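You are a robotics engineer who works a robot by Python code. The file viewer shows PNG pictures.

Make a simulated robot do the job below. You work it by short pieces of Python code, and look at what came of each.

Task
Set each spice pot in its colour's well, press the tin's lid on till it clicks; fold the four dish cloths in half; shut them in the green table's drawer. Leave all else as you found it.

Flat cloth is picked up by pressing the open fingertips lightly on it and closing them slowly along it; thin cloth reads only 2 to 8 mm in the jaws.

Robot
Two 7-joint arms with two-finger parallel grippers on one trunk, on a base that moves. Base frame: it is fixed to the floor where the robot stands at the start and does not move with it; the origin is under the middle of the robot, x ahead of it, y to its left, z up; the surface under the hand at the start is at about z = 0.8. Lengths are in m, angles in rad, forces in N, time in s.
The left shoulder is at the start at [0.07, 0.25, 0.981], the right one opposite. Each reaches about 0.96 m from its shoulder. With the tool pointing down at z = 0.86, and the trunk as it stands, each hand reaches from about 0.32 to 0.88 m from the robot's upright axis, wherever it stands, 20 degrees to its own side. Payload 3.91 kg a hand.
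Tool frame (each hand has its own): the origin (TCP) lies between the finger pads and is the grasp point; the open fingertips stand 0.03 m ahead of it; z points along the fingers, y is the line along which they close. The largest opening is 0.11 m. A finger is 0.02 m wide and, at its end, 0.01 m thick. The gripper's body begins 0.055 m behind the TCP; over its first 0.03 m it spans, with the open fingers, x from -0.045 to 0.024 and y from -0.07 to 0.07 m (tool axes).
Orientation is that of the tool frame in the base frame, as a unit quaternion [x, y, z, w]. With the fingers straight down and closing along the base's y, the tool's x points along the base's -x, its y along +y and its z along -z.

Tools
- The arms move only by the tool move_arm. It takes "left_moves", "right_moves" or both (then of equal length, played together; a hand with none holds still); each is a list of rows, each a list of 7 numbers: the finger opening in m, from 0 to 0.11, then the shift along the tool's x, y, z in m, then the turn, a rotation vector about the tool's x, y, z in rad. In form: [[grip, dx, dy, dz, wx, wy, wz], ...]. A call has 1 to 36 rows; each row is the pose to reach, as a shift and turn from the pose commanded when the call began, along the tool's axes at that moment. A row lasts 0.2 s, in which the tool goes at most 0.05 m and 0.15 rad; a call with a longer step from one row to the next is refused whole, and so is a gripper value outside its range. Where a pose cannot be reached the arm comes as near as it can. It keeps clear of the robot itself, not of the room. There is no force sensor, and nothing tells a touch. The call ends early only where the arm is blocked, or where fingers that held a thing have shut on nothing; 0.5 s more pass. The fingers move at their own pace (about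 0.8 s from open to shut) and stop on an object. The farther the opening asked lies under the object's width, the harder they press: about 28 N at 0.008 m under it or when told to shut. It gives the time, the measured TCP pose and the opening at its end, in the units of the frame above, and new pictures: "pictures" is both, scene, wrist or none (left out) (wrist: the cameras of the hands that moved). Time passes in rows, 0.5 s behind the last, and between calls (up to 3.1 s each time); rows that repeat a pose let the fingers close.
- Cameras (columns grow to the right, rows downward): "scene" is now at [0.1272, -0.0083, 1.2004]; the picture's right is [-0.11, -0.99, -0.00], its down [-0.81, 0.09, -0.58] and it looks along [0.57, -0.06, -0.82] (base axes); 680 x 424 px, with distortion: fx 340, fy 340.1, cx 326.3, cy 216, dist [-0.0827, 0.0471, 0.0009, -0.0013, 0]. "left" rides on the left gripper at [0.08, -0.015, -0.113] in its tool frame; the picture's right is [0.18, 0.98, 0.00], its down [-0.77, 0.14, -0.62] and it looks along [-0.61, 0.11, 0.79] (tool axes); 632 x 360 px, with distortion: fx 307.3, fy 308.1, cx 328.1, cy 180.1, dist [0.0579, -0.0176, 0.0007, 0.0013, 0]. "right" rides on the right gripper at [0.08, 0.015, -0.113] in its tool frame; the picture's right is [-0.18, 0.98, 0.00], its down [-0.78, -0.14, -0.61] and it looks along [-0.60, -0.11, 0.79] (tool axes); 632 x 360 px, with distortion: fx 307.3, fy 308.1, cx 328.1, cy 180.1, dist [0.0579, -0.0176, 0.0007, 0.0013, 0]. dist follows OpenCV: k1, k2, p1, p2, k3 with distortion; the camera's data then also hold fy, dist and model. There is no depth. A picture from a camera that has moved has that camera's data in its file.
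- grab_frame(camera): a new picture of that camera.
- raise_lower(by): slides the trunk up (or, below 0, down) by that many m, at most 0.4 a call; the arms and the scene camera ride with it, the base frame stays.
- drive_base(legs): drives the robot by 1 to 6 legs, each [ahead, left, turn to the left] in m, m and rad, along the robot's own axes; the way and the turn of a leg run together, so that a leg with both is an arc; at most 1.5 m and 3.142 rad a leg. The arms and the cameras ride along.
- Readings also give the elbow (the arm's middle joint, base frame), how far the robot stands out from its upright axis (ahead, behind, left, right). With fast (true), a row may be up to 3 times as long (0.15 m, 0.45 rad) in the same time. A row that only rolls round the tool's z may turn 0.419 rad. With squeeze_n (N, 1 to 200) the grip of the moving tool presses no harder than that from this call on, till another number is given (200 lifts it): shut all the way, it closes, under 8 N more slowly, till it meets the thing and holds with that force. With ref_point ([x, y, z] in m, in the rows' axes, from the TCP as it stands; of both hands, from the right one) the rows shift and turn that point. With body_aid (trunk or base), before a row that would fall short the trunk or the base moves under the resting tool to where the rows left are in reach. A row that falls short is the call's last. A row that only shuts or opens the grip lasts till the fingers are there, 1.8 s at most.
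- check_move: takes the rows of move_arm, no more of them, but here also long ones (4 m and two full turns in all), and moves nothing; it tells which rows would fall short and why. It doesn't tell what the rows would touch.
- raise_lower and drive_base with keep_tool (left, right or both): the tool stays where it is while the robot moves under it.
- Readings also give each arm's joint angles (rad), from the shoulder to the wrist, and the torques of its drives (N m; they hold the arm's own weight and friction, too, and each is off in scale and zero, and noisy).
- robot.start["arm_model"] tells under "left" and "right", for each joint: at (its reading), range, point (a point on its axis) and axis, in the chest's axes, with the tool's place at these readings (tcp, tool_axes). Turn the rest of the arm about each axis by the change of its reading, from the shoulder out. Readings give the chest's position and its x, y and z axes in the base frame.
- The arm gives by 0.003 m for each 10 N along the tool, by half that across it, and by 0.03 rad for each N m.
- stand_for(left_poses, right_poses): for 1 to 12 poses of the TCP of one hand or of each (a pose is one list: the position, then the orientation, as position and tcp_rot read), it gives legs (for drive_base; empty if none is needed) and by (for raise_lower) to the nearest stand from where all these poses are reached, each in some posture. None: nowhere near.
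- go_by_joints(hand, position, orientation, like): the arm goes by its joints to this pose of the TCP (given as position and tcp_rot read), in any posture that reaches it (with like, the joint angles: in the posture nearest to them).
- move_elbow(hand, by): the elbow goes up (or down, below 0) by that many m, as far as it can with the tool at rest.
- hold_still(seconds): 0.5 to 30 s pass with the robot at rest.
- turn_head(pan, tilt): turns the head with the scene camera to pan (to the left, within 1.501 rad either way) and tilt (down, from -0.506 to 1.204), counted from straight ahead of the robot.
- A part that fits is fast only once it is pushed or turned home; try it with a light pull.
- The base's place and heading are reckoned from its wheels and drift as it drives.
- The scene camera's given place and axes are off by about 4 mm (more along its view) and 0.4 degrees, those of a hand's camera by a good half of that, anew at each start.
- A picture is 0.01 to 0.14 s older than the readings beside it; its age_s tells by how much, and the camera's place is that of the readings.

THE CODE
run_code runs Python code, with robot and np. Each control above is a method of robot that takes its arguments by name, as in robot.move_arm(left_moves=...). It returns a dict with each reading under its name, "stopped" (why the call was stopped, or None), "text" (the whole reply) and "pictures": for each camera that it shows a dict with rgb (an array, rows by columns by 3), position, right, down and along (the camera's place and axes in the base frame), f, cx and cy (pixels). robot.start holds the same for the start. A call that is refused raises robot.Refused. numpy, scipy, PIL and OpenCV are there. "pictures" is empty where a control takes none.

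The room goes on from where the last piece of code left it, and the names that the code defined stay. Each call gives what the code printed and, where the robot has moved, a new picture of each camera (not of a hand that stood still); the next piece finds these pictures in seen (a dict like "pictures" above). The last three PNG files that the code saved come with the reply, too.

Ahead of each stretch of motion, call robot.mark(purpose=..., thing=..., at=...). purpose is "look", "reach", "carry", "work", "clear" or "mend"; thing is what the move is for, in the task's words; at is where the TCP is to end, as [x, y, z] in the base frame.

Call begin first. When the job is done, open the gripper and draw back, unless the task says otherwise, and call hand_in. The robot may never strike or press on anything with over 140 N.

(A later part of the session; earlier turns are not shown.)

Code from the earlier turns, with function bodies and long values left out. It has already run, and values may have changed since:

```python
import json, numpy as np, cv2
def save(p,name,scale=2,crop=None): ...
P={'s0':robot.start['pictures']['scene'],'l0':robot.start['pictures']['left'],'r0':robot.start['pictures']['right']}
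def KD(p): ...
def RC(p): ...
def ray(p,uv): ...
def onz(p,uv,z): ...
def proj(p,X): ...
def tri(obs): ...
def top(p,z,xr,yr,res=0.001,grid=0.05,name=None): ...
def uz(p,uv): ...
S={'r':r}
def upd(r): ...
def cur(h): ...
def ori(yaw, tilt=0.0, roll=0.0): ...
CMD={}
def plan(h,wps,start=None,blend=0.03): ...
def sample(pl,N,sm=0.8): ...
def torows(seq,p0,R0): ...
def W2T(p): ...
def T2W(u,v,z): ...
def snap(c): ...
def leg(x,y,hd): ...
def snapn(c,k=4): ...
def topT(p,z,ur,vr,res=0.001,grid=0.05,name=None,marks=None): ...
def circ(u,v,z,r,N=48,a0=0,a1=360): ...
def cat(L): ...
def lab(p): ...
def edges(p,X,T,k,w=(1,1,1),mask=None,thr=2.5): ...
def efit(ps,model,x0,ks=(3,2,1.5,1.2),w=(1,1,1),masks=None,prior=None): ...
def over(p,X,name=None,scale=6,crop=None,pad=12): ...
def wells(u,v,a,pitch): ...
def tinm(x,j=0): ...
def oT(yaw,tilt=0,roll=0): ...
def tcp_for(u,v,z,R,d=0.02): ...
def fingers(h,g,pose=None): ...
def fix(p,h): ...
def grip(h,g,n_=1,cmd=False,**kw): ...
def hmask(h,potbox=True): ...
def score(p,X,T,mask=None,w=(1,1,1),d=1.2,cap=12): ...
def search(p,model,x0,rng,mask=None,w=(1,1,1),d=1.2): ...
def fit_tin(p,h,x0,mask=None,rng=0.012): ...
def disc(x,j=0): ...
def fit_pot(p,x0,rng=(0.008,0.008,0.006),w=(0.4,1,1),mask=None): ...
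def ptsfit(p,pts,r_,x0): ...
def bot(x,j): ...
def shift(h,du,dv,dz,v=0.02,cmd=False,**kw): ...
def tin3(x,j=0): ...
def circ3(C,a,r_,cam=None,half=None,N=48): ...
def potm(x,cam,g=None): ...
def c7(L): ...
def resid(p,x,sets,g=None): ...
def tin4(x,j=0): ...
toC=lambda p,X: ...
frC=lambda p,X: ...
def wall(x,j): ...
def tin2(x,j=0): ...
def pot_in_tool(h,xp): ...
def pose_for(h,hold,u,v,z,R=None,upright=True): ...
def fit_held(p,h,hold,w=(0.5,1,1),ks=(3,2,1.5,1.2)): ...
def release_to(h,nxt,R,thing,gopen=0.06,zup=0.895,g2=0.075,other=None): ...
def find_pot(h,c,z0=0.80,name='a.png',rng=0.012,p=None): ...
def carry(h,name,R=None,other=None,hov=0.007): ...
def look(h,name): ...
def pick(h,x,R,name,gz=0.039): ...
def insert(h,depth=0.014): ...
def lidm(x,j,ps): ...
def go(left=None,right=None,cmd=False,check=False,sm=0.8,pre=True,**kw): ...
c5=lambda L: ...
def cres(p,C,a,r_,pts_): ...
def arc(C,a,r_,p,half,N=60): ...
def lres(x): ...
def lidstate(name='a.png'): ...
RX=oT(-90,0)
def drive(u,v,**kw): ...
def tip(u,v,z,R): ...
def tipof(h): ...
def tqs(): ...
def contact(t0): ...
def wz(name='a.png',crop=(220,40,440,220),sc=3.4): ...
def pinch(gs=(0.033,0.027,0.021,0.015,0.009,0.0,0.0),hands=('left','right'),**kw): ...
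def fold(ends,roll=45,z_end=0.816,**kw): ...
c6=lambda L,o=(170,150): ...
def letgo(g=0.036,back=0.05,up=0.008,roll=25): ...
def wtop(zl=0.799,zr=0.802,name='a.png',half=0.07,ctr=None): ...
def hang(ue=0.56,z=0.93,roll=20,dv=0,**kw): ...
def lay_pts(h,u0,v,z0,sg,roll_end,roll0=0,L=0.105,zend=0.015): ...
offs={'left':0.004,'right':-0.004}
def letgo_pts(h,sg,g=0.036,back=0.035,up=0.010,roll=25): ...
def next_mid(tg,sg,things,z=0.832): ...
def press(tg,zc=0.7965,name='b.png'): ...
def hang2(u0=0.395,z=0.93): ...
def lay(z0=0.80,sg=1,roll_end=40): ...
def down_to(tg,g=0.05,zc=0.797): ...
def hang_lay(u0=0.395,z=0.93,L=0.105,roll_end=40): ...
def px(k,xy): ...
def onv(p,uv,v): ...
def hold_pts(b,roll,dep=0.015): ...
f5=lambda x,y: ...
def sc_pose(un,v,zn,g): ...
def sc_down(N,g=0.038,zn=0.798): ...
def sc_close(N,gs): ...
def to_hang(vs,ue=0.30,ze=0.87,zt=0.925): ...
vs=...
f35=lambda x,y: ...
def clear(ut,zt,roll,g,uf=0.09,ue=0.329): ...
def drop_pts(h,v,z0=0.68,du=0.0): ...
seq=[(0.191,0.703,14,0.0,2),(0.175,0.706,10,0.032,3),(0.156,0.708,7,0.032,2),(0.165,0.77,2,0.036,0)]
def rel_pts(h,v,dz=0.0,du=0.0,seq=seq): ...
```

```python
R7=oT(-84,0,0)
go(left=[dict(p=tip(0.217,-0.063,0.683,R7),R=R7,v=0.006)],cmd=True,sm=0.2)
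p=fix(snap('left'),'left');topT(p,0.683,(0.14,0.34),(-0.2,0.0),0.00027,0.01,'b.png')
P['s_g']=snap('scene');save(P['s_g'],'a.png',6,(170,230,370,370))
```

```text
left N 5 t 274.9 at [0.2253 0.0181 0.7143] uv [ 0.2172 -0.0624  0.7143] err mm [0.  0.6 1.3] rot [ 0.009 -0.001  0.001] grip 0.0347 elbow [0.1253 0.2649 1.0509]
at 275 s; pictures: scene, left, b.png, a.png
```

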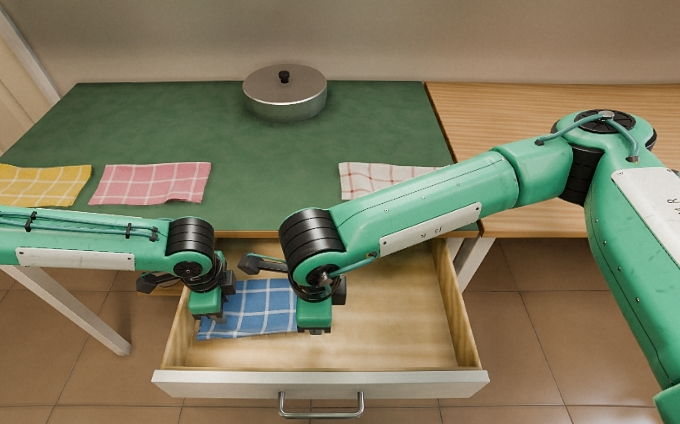

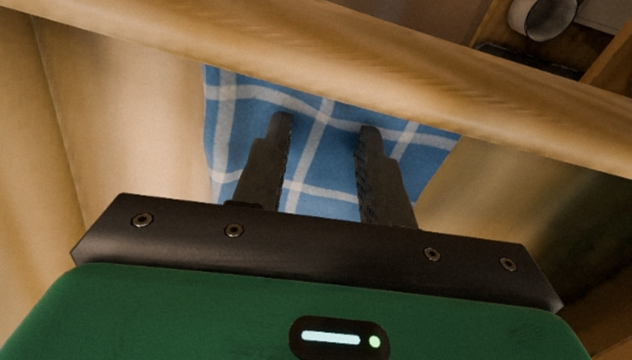

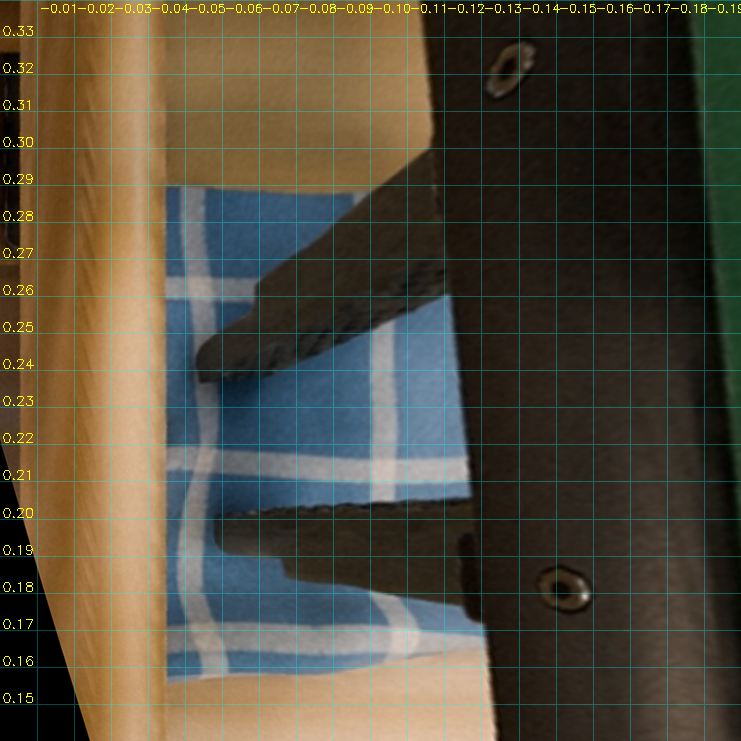

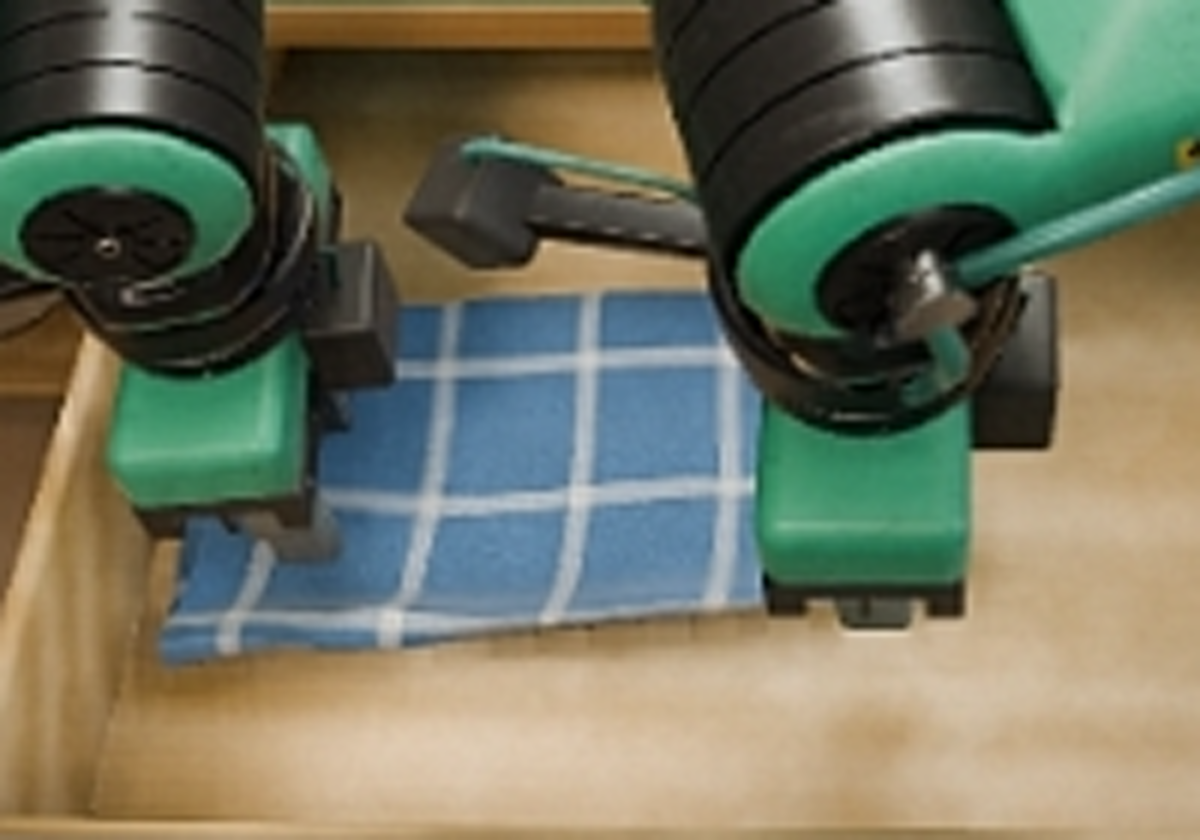

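```python
robot.mark(purpose='mend',thing='blue dish cloth',at=list(tip(0.245,-0.062,0.715,RX)))
go(left=[dict(p=tip(0.245,-0.084,0.683,RX),R=RX,v=0.008),dict(n=1),dict(p=tip(0.245,-0.082,0.70,RX),v=0.012),dict(p=tip(0.246,-0.062,0.722,RX),g=0.056,v=0.014)],cmd=True,sm=0.2)
p=fix(snap('left'),'left');P['wl_m']=p;topT(p,0.684,(0.16,0.34),(-0.18,0.0),0.00018,0.01,'b.png')
P['s_g']=snap('scene');save(P['s_g'],'a.png',6,(170,230,370,370))
```

```text
left N 9 t 277.1 at [0.2513 0.0292 0.7523] uv [ 0.2455 -0.0612  0.7523] err mm [-0.8  0.6  0.3] rot [ 0.001  0.002 -0.   ] grip 0.0556 elbow [0.1285 0.2647 1.075 ]
at 277 s; pictures: scene, left, b.png, a.png
```

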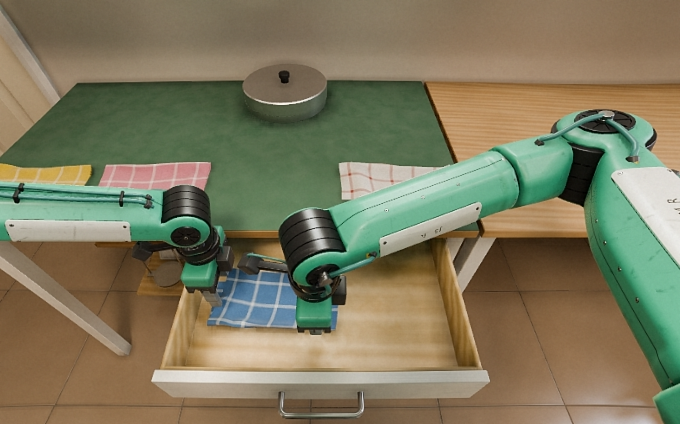

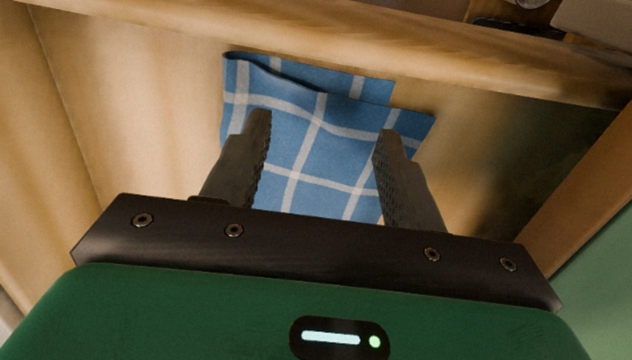

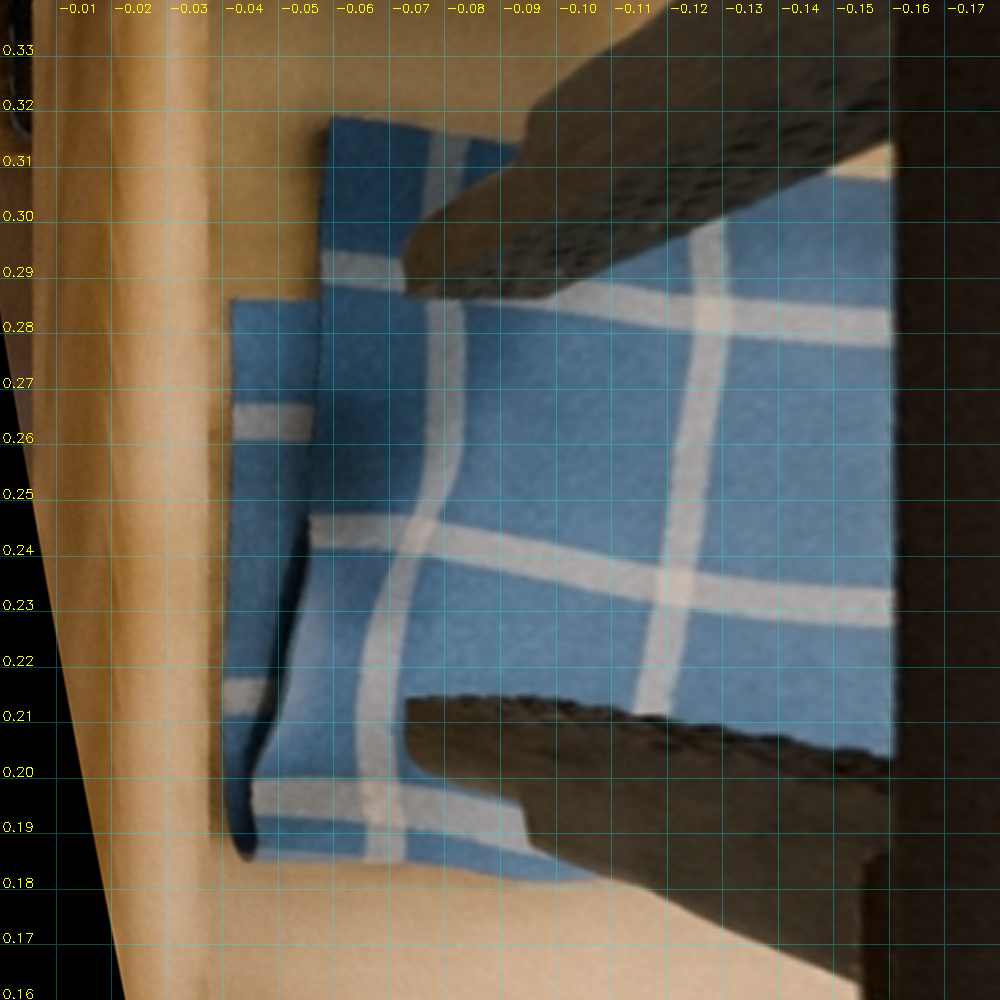

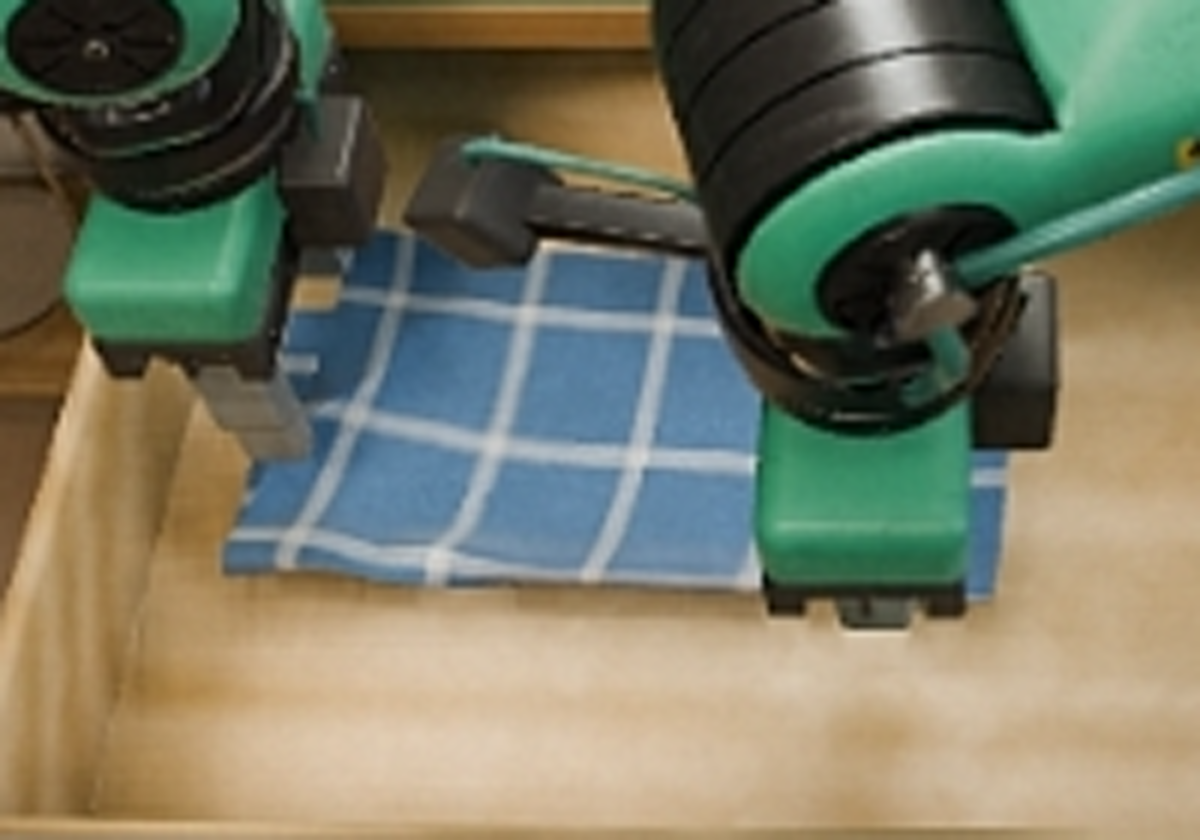

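```python
def pinA(A,g,thd,dz=0.0014):
    ro=-np.degrees(np.arcsin(dz/(g+0.006)));R=oT(-90+thd,0,ro);a=np.radians(thd);b=np.radians(ro)
    y=np.array([np.cos(a)*np.cos(b),np.sin(a)*np.cos(b),np.sin(b)]);c=np.array(A)-g/2*y
    return dict(p=tip(*c,R),R=R,g=g)
A=np.array([0.272,-0.0445,0.6812])
w=pinA(A,0.055,13);print(W2T(w['R'].apply([0,1,0])))
robot.mark(purpose='mend',thing='blue dish cloth',at=list(w['p']))
go(left=[dict(pinA(A+[0,0,0.016],0.055,13),v=0.012,w=0.08),dict(pinA(A,0.055,13),v=0.006)],sm=0.3)
print(tipof('left'))
p=fix(snap('left'),'left');topT(p,0.684,(0.16,0.34),(-0.18,0.0),0.00018,0.01,'b.png')
```

```text
[ 0.9741  0.2249 -0.023 ]
left N 6 t 278.6 at [0.2485 0.0388 0.7144] uv [ 0.2462 -0.0512  0.7144] err mm [ 0.6 -0.5  2.6] rot [ 0.004 -0.005 -0.002] grip 0.0556 elbow [0.1256 0.2658 1.0559]
[ 0.2458 -0.0513  0.6844]
at 279 s; pictures: scene, left, b.png
```

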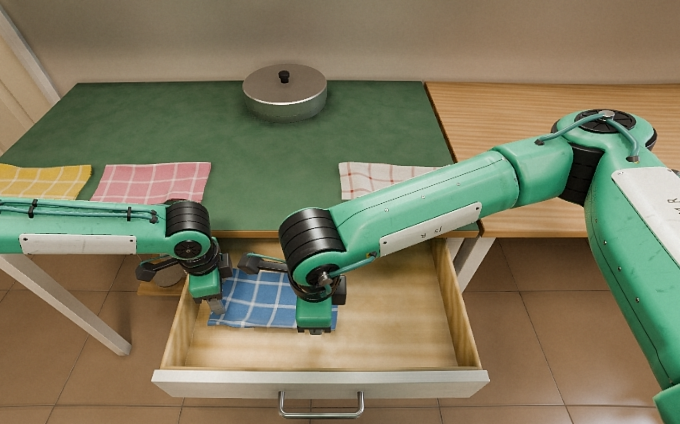

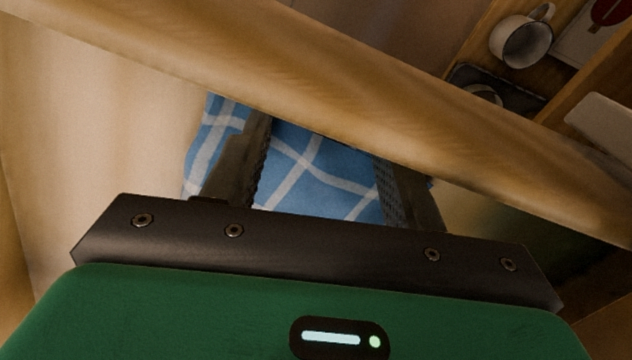

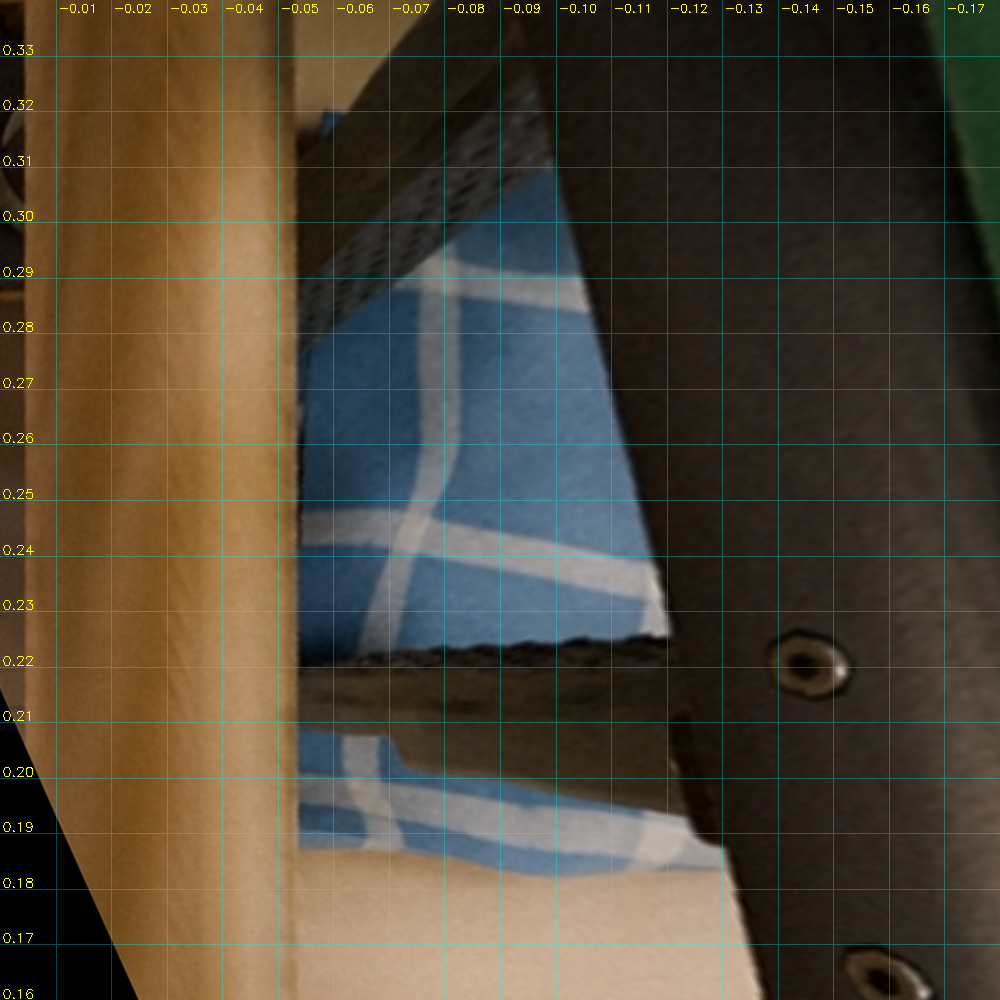

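```python
A=np.array([0.272,-0.0438,0.6816])
robot.mark(purpose='mend',thing='blue dish cloth',at=list(pinA(A,0.087,7)['p']))
gs=np.linspace(0.055,0.087,7)[1:]
go(left=[dict(pinA(A,g,13-6*(g-0.055)/0.032),n=1) for g in gs],cmd=True,sm=0.0)
print(tipof('left'))
p=fix(snap('left'),'left');topT(p,0.684,(0.15,0.33),(-0.18,0.0),0.00018,0.01,'b.png')
P['s_g']=snap('scene');save(P['s_g'],'a.png',6,(170,230,370,370))
```

```text
left N 6 t 280.2 at [0.2331 0.034  0.7138] uv [ 0.2301 -0.0503  0.7138] err mm [ 1.2 -0.9  1.5] rot [0.005 0.002 0.004] grip 0.0861 elbow [0.1218 0.2692 1.0562]
[ 0.2297 -0.0502  0.6838]
at 280 s; pictures: scene, left, b.png, a.png
```

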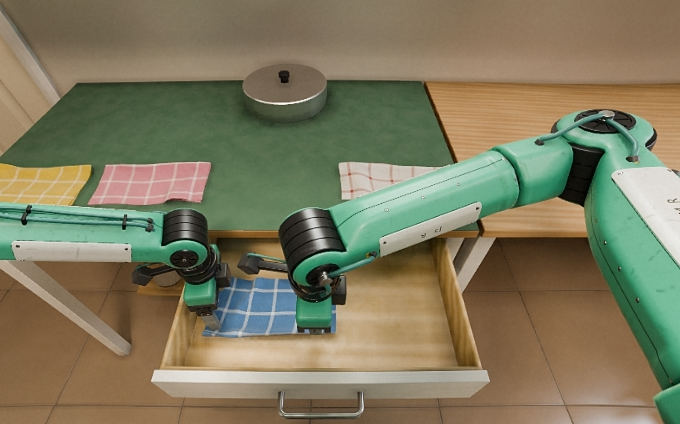

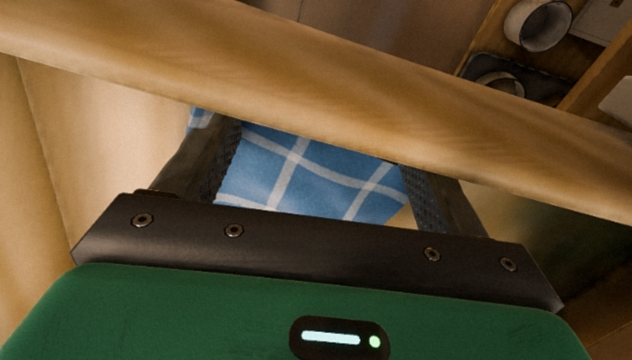

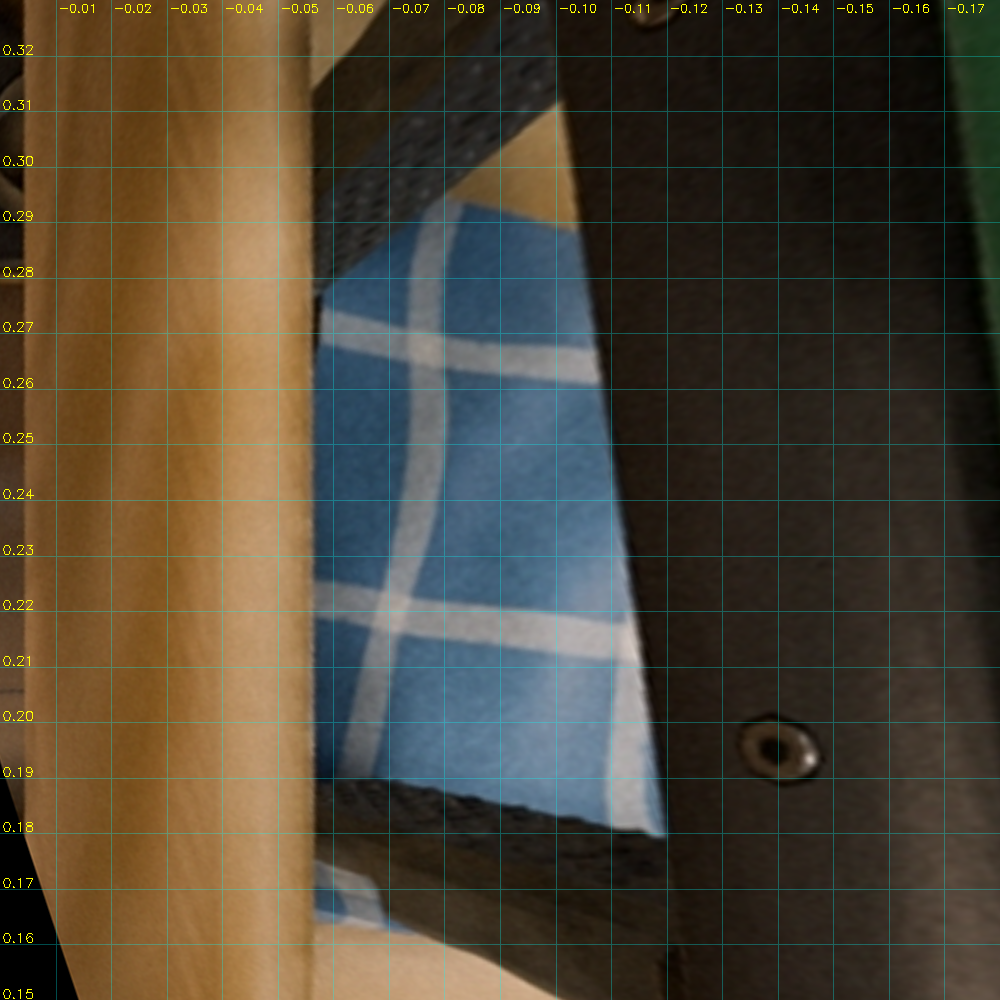

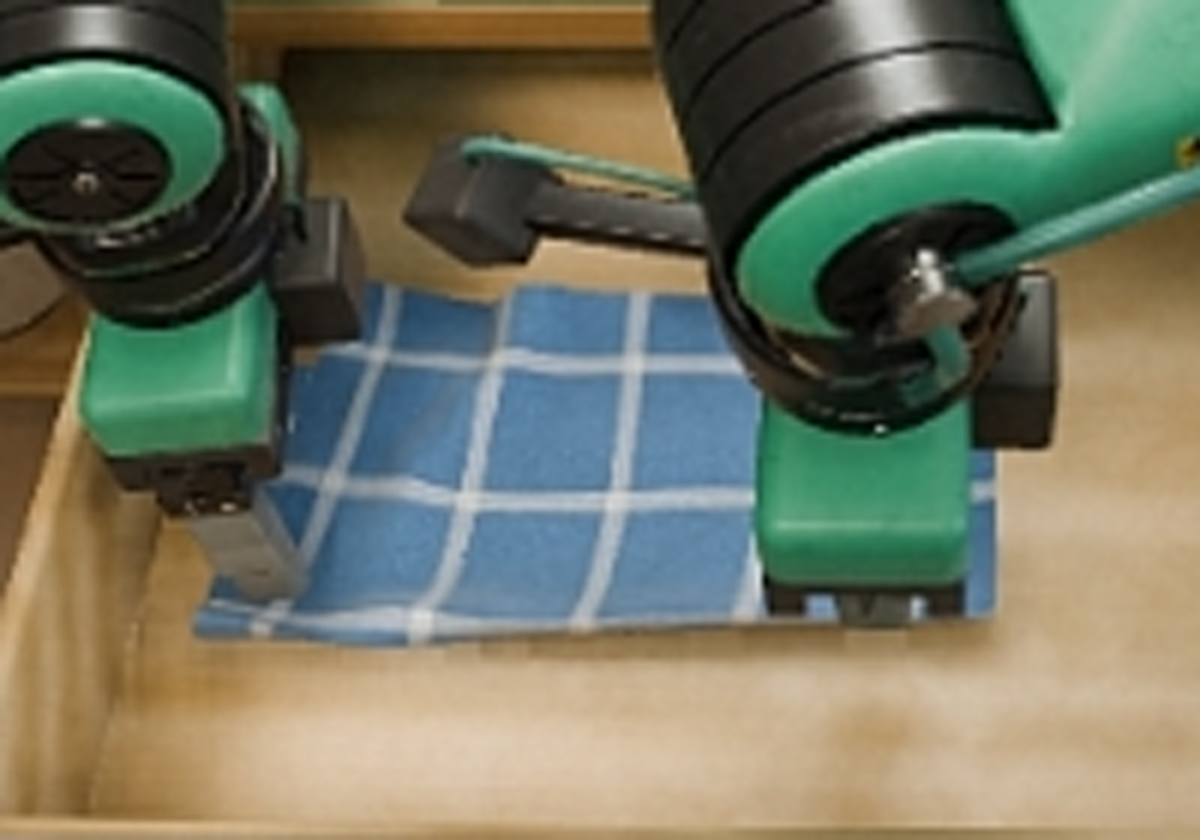

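```python
robot.mark(purpose='clear',thing='blue dish cloth',at=list(tip(0.235,-0.07,0.77,RX)))
s0=tipof('left')
go(left=[dict(p=tip(s0[0],s0[1],0.705,CMD['left'][1]),v=0.015),dict(p=tip(0.235,-0.075,0.77,RX),R=RX,g=0.05,v=0.03)],cmd=True,sm=0.3)
p=fix(snap('left'),'left');topT(p,0.684,(0.14,0.34),(-0.2,0.0),0.0002,0.01,'b.png')
P['s_g']=snap('scene');save(P['s_g'],'a.png',6,(170,230,370,370))
```

```text
left N 4 t 281.4 at [0.2465 0.0115 0.8001] uv [ 0.2348 -0.0761  0.8001] err mm [ 0.1 -1.1  0.1] rot [ 0.     0.    -0.002] grip 0.0504 elbow [0.1303 0.264  1.0981]
at 281 s; pictures: scene, left, b.png, a.png
```

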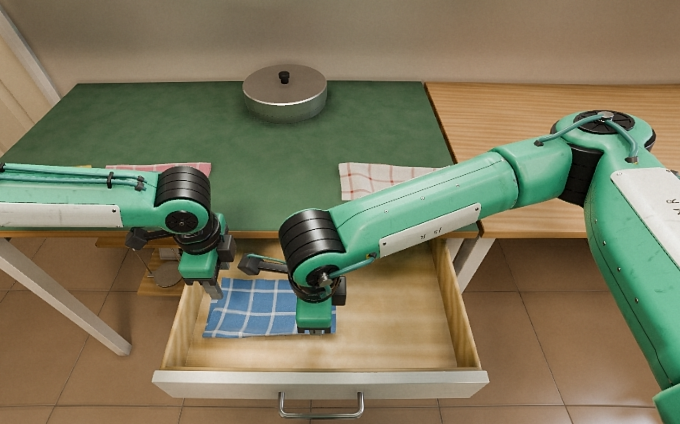

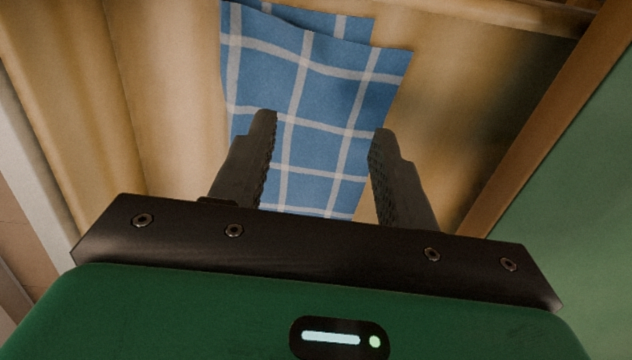

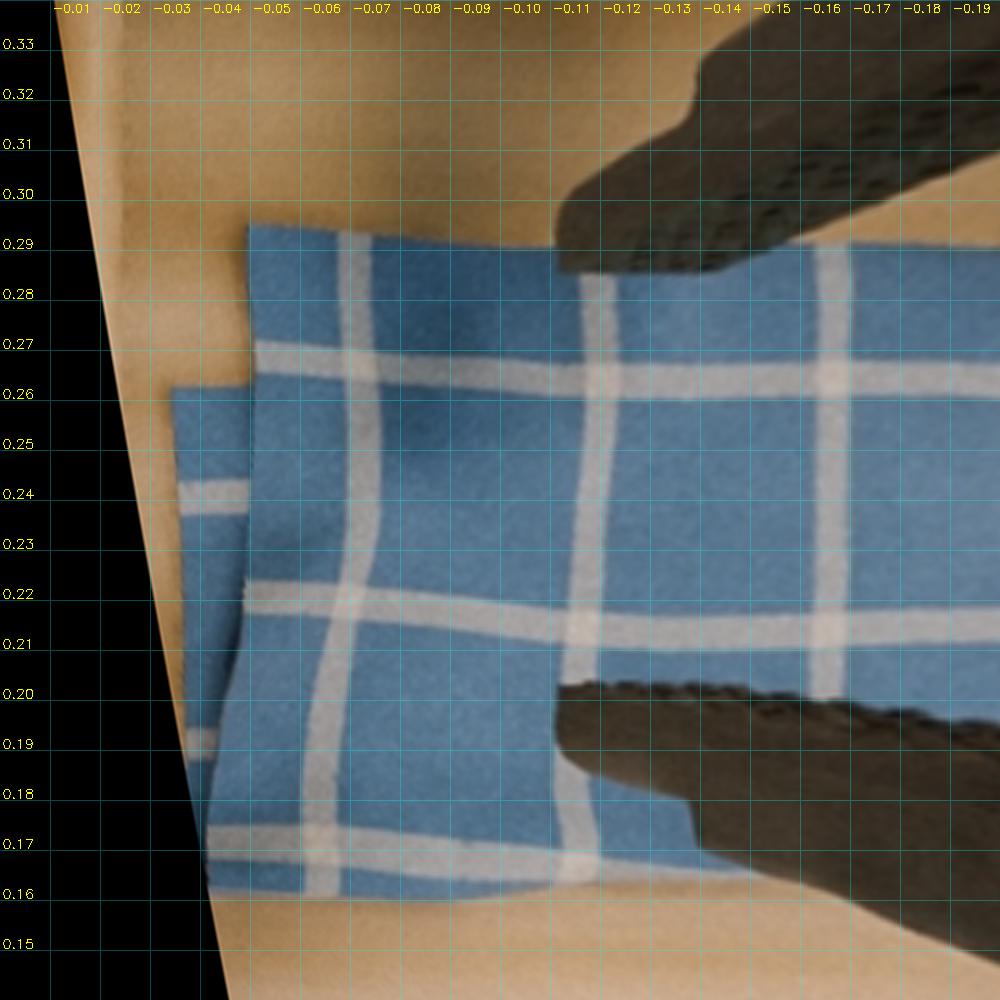

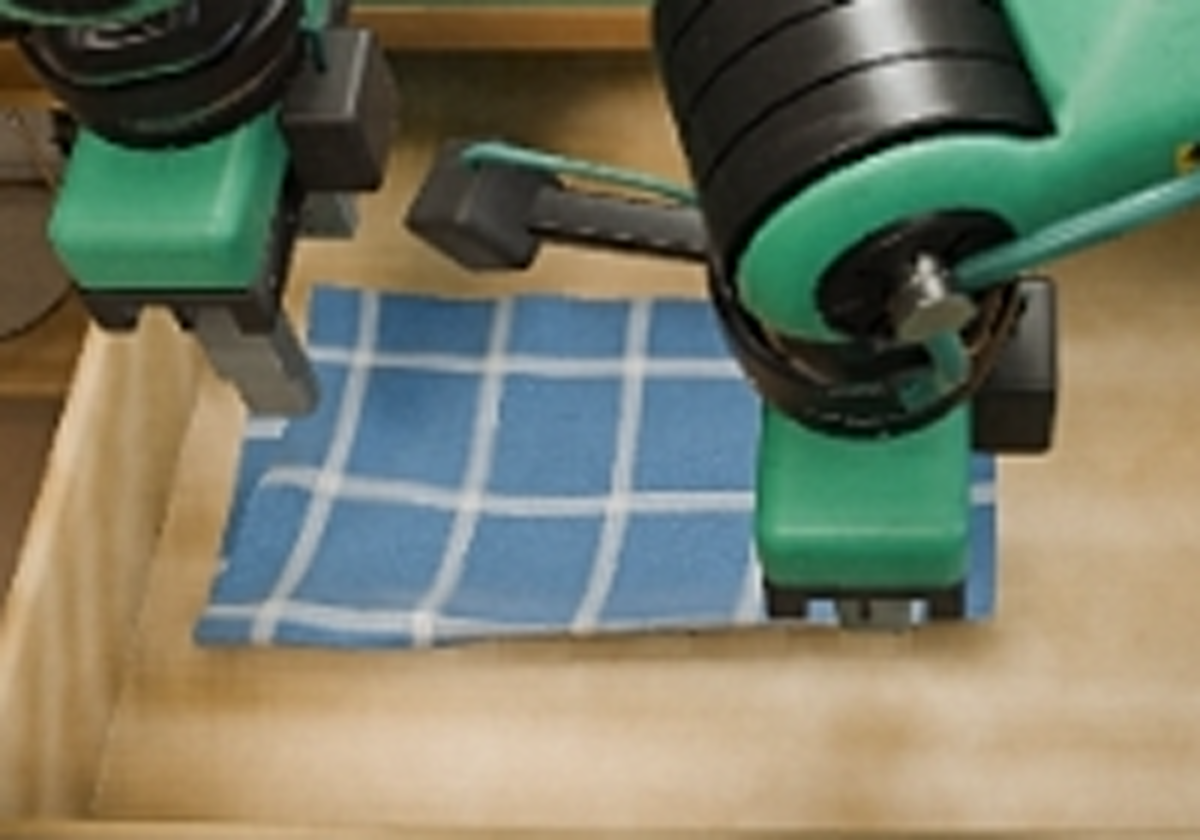

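```python
A=np.array([0.238,-0.0392,0.6830])
robot.mark(purpose='mend',thing='blue dish cloth',at=list(pinA(A,0.047,15,0.0018)['p']))
go(left=[dict(pinA(A+[0,-0.004,0.04],0.047,12,0.0018),v=0.025,w=0.08),dict(pinA(A+[0,0,0.014],0.047,15,0.0018),v=0.014),dict(pinA(A-[0,0,0.0052],0.047,15,0.0018),v=0.006)],sm=0.3)
def rollof(h):
    y=W2T(cur(h)[1].apply([0,1,0]));return np.degrees(np.arcsin(y[2]))
print(tipof('left'),rollof('left'),-np.degrees(np.arcsin(0.0018/0.053)),S['r']['left_joint torques'])
p=fix(snap('left'),'left');topT(p,0.684,(0.13,0.31),(-0.18,0.0),0.00018,0.01,'b.png')
```

```text
left N 8 t 283.8 at [0.2194 0.0342 0.7143] uv [ 0.2174 -0.0453  0.7143] err mm [1.1 0.1 5.7] rot [ 0.007 -0.01   0.002] grip 0.0462 elbow [0.1128 0.2772 1.0551]
[ 0.2167 -0.0455  0.6843] -1.2810341277060298 -1.9462686700970617 [15.8, 0.65, 2.11, 1.04, 0.07, 0.42, 0.21]
at 284 s; pictures: scene, left, b.png
```

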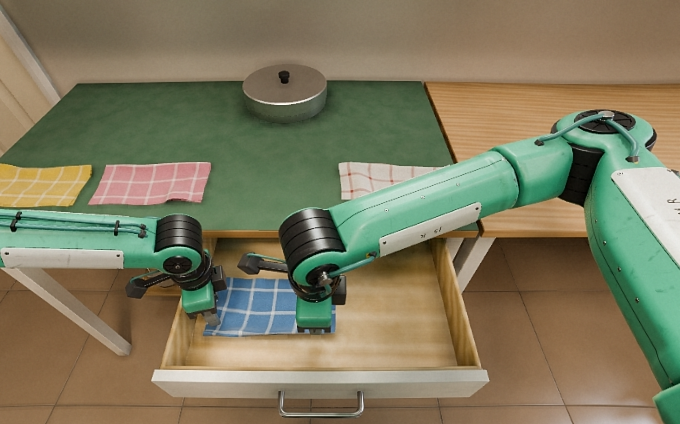

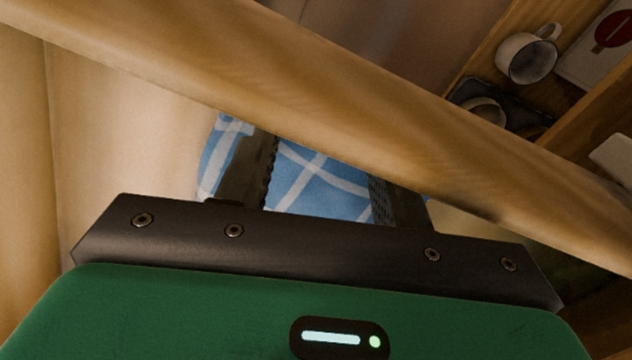

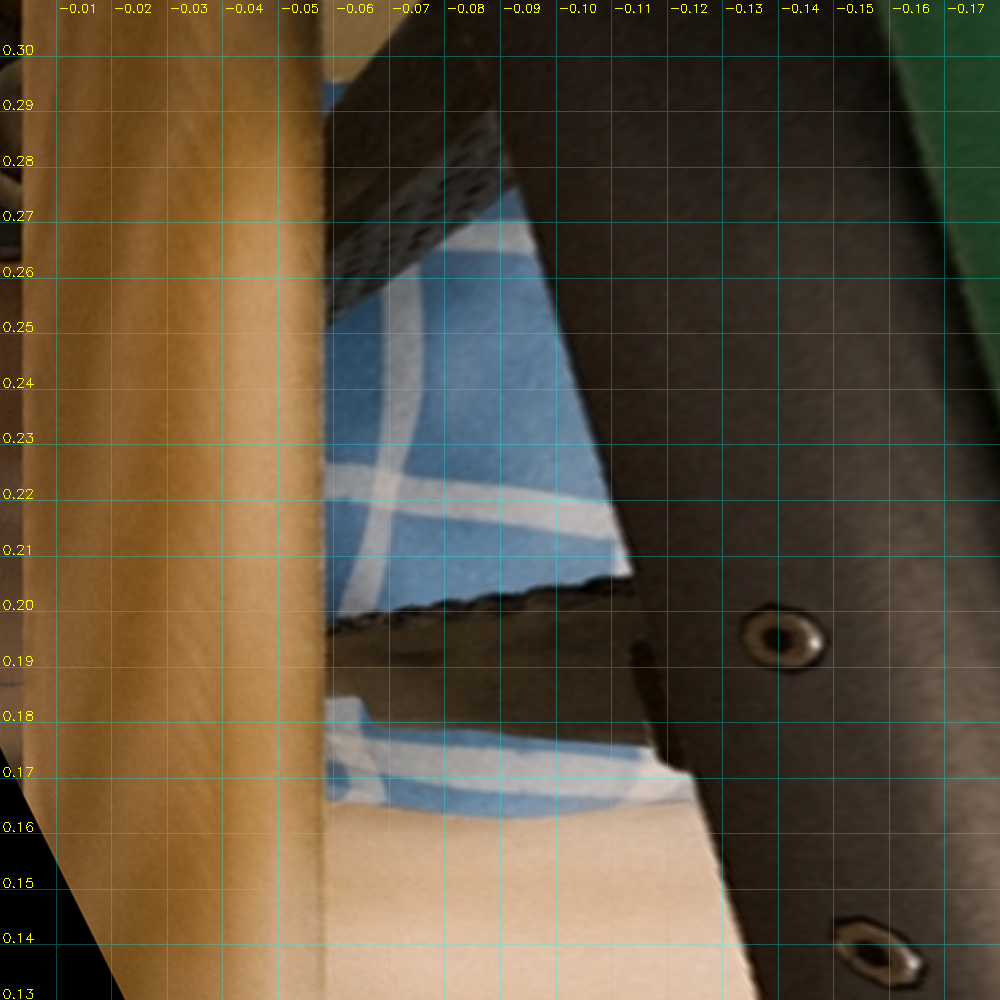

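```python
A2=A-[0,0,0.0052]
robot.mark(purpose='mend',thing='blue dish cloth',at=list(pinA(A2,0.079,8,0.0024)['p']))
fs=np.linspace(0,1,8)[1:]
go(left=[dict(pinA(A2-[0,0,0.0003*f],0.047+0.032*f,15-7*f,0.0017+0.0007*f),n=1) for f in fs],cmd=True,sm=0.0)
print(tipof('left'),rollof('left'))
p=fix(snap('left'),'left');topT(p,0.684,(0.13,0.31),(-0.18,0.0),0.00018,0.01,'b.png')
P['s_g']=snap('scene');save(P['s_g'],'a.png',6,(170,230,370,370))
```

```text
left N 7 t 285.6 at [0.2053 0.0291 0.7141] uv [ 0.2024 -0.0451  0.7141] err mm [2.7 0.5 5.5] rot [ 0.004 -0.014  0.008] grip 0.0784 elbow [0.1079 0.2809 1.055 ]
[ 0.202  -0.0452  0.6841] -0.8075501462905105
at 286 s; pictures: scene, left, b.png, a.png
```

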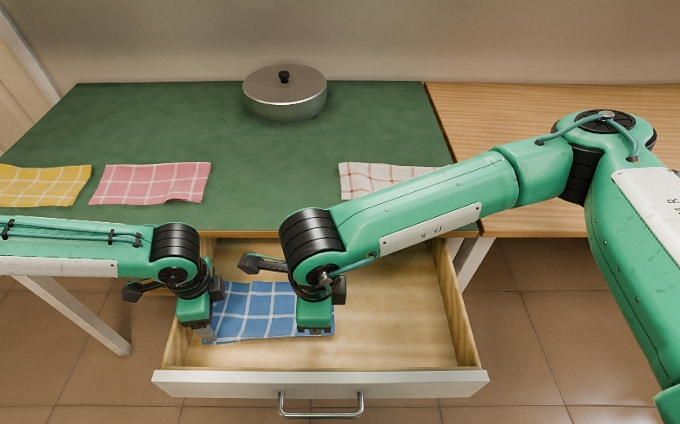

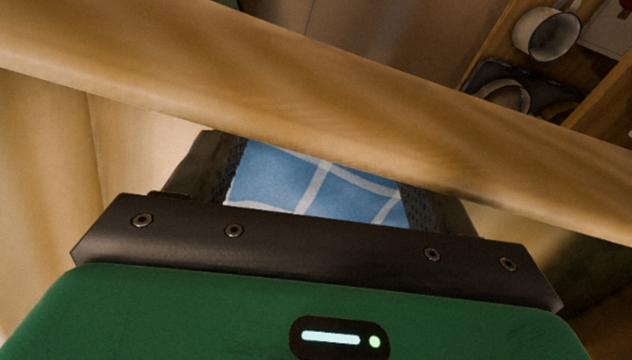

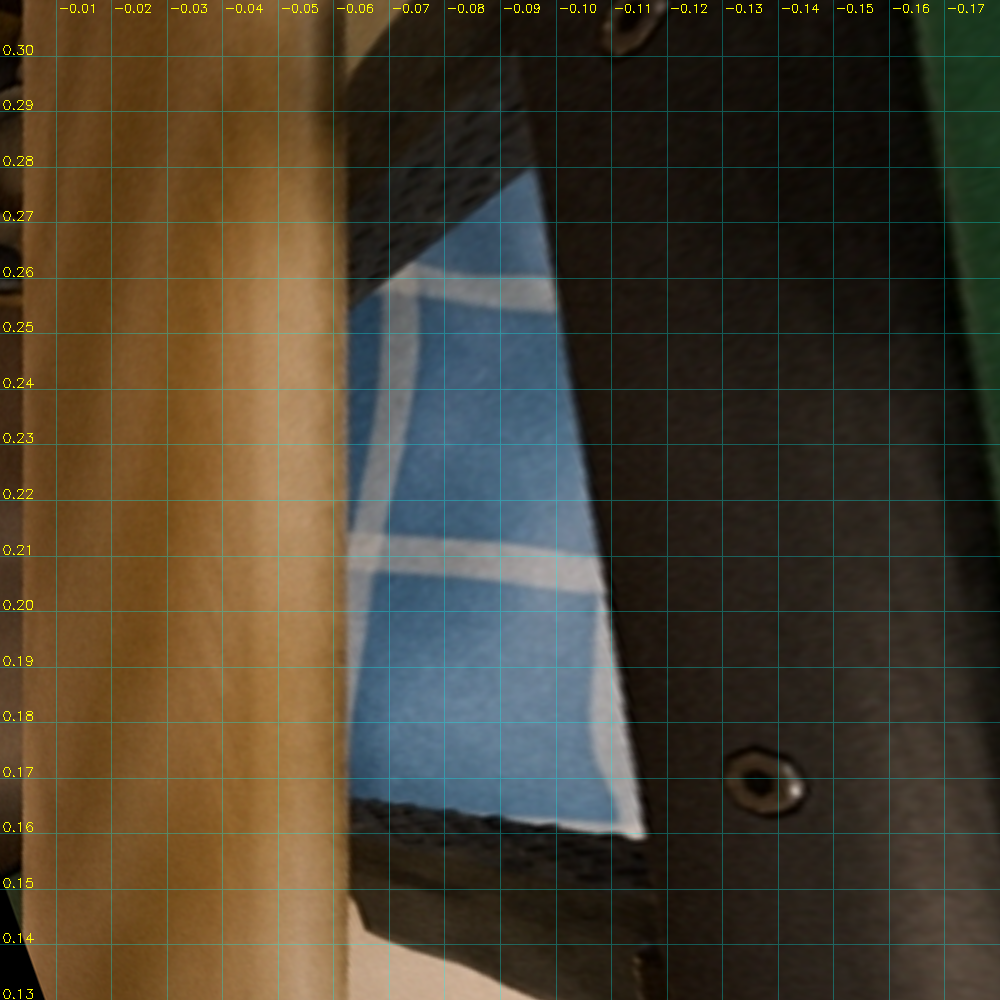

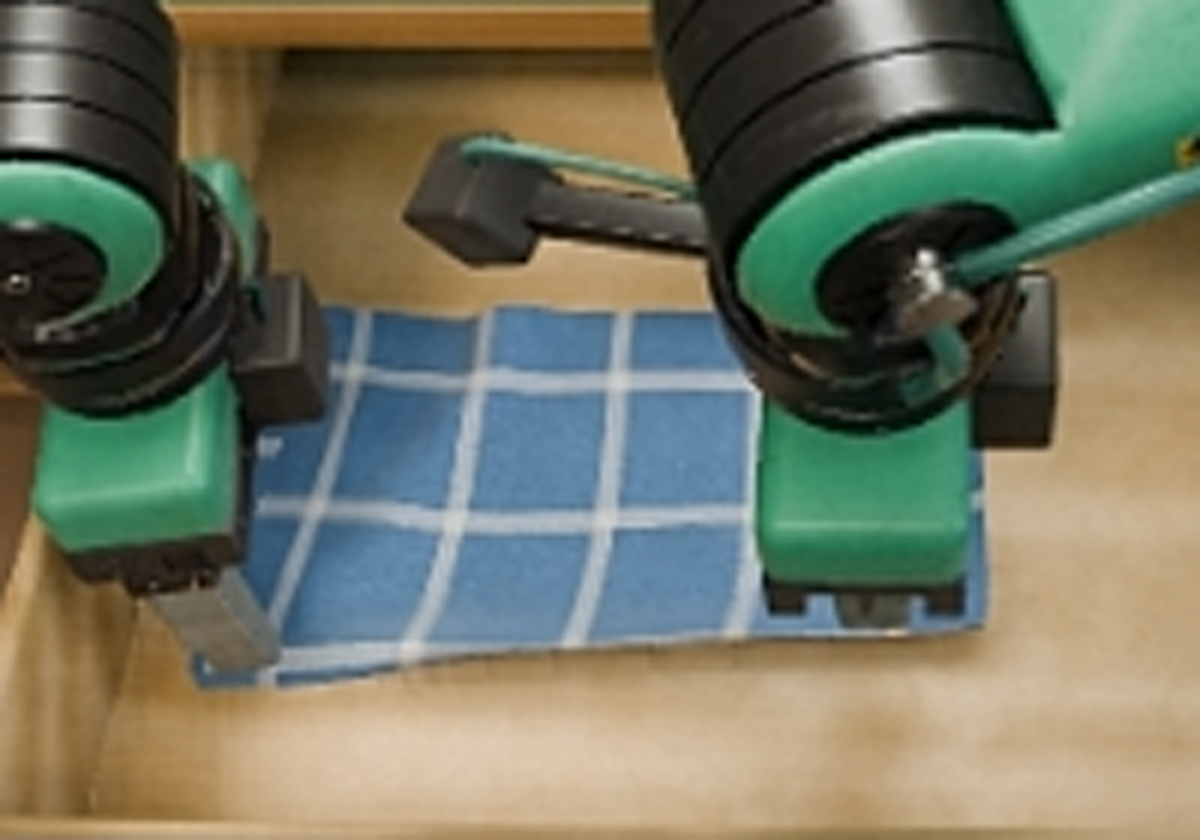

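```python
robot.mark(purpose='clear',thing='blue dish cloth',at=list(tip(0.22,-0.065,0.77,RX)))
s0=tipof('left')
go(left=[dict(p=tip(s0[0]-0.002,s0[1],0.705,CMD['left'][1]),v=0.015),dict(p=tip(0.22,-0.065,0.77,RX),R=RX,g=0.045,v=0.03)],cmd=True,sm=0.3)
p=fix(snap('left'),'left');topT(p,0.684,(0.13,0.33),(-0.2,0.0),0.0002,0.01,'b.png')
P['s_g']=snap('scene');save(P['s_g'],'a.png',6,(170,230,370,370))
p=fix(snap('right'),'right');topT(p,0.684,(0.13,0.33),(-0.38,-0.18),0.0002,0.01,'c.png')
```

```text
left N 5 t 287.1 at [0.2291 0.0169 0.7996] uv [ 0.2204 -0.0649  0.7996] err mm [ 0.3  0.2 -0.4] rot [0.005 0.004 0.005] grip 0.0455 elbow [0.1194 0.2746 1.0979]
at 287 s; pictures: scene, left, b.png, a.png, c.png
```

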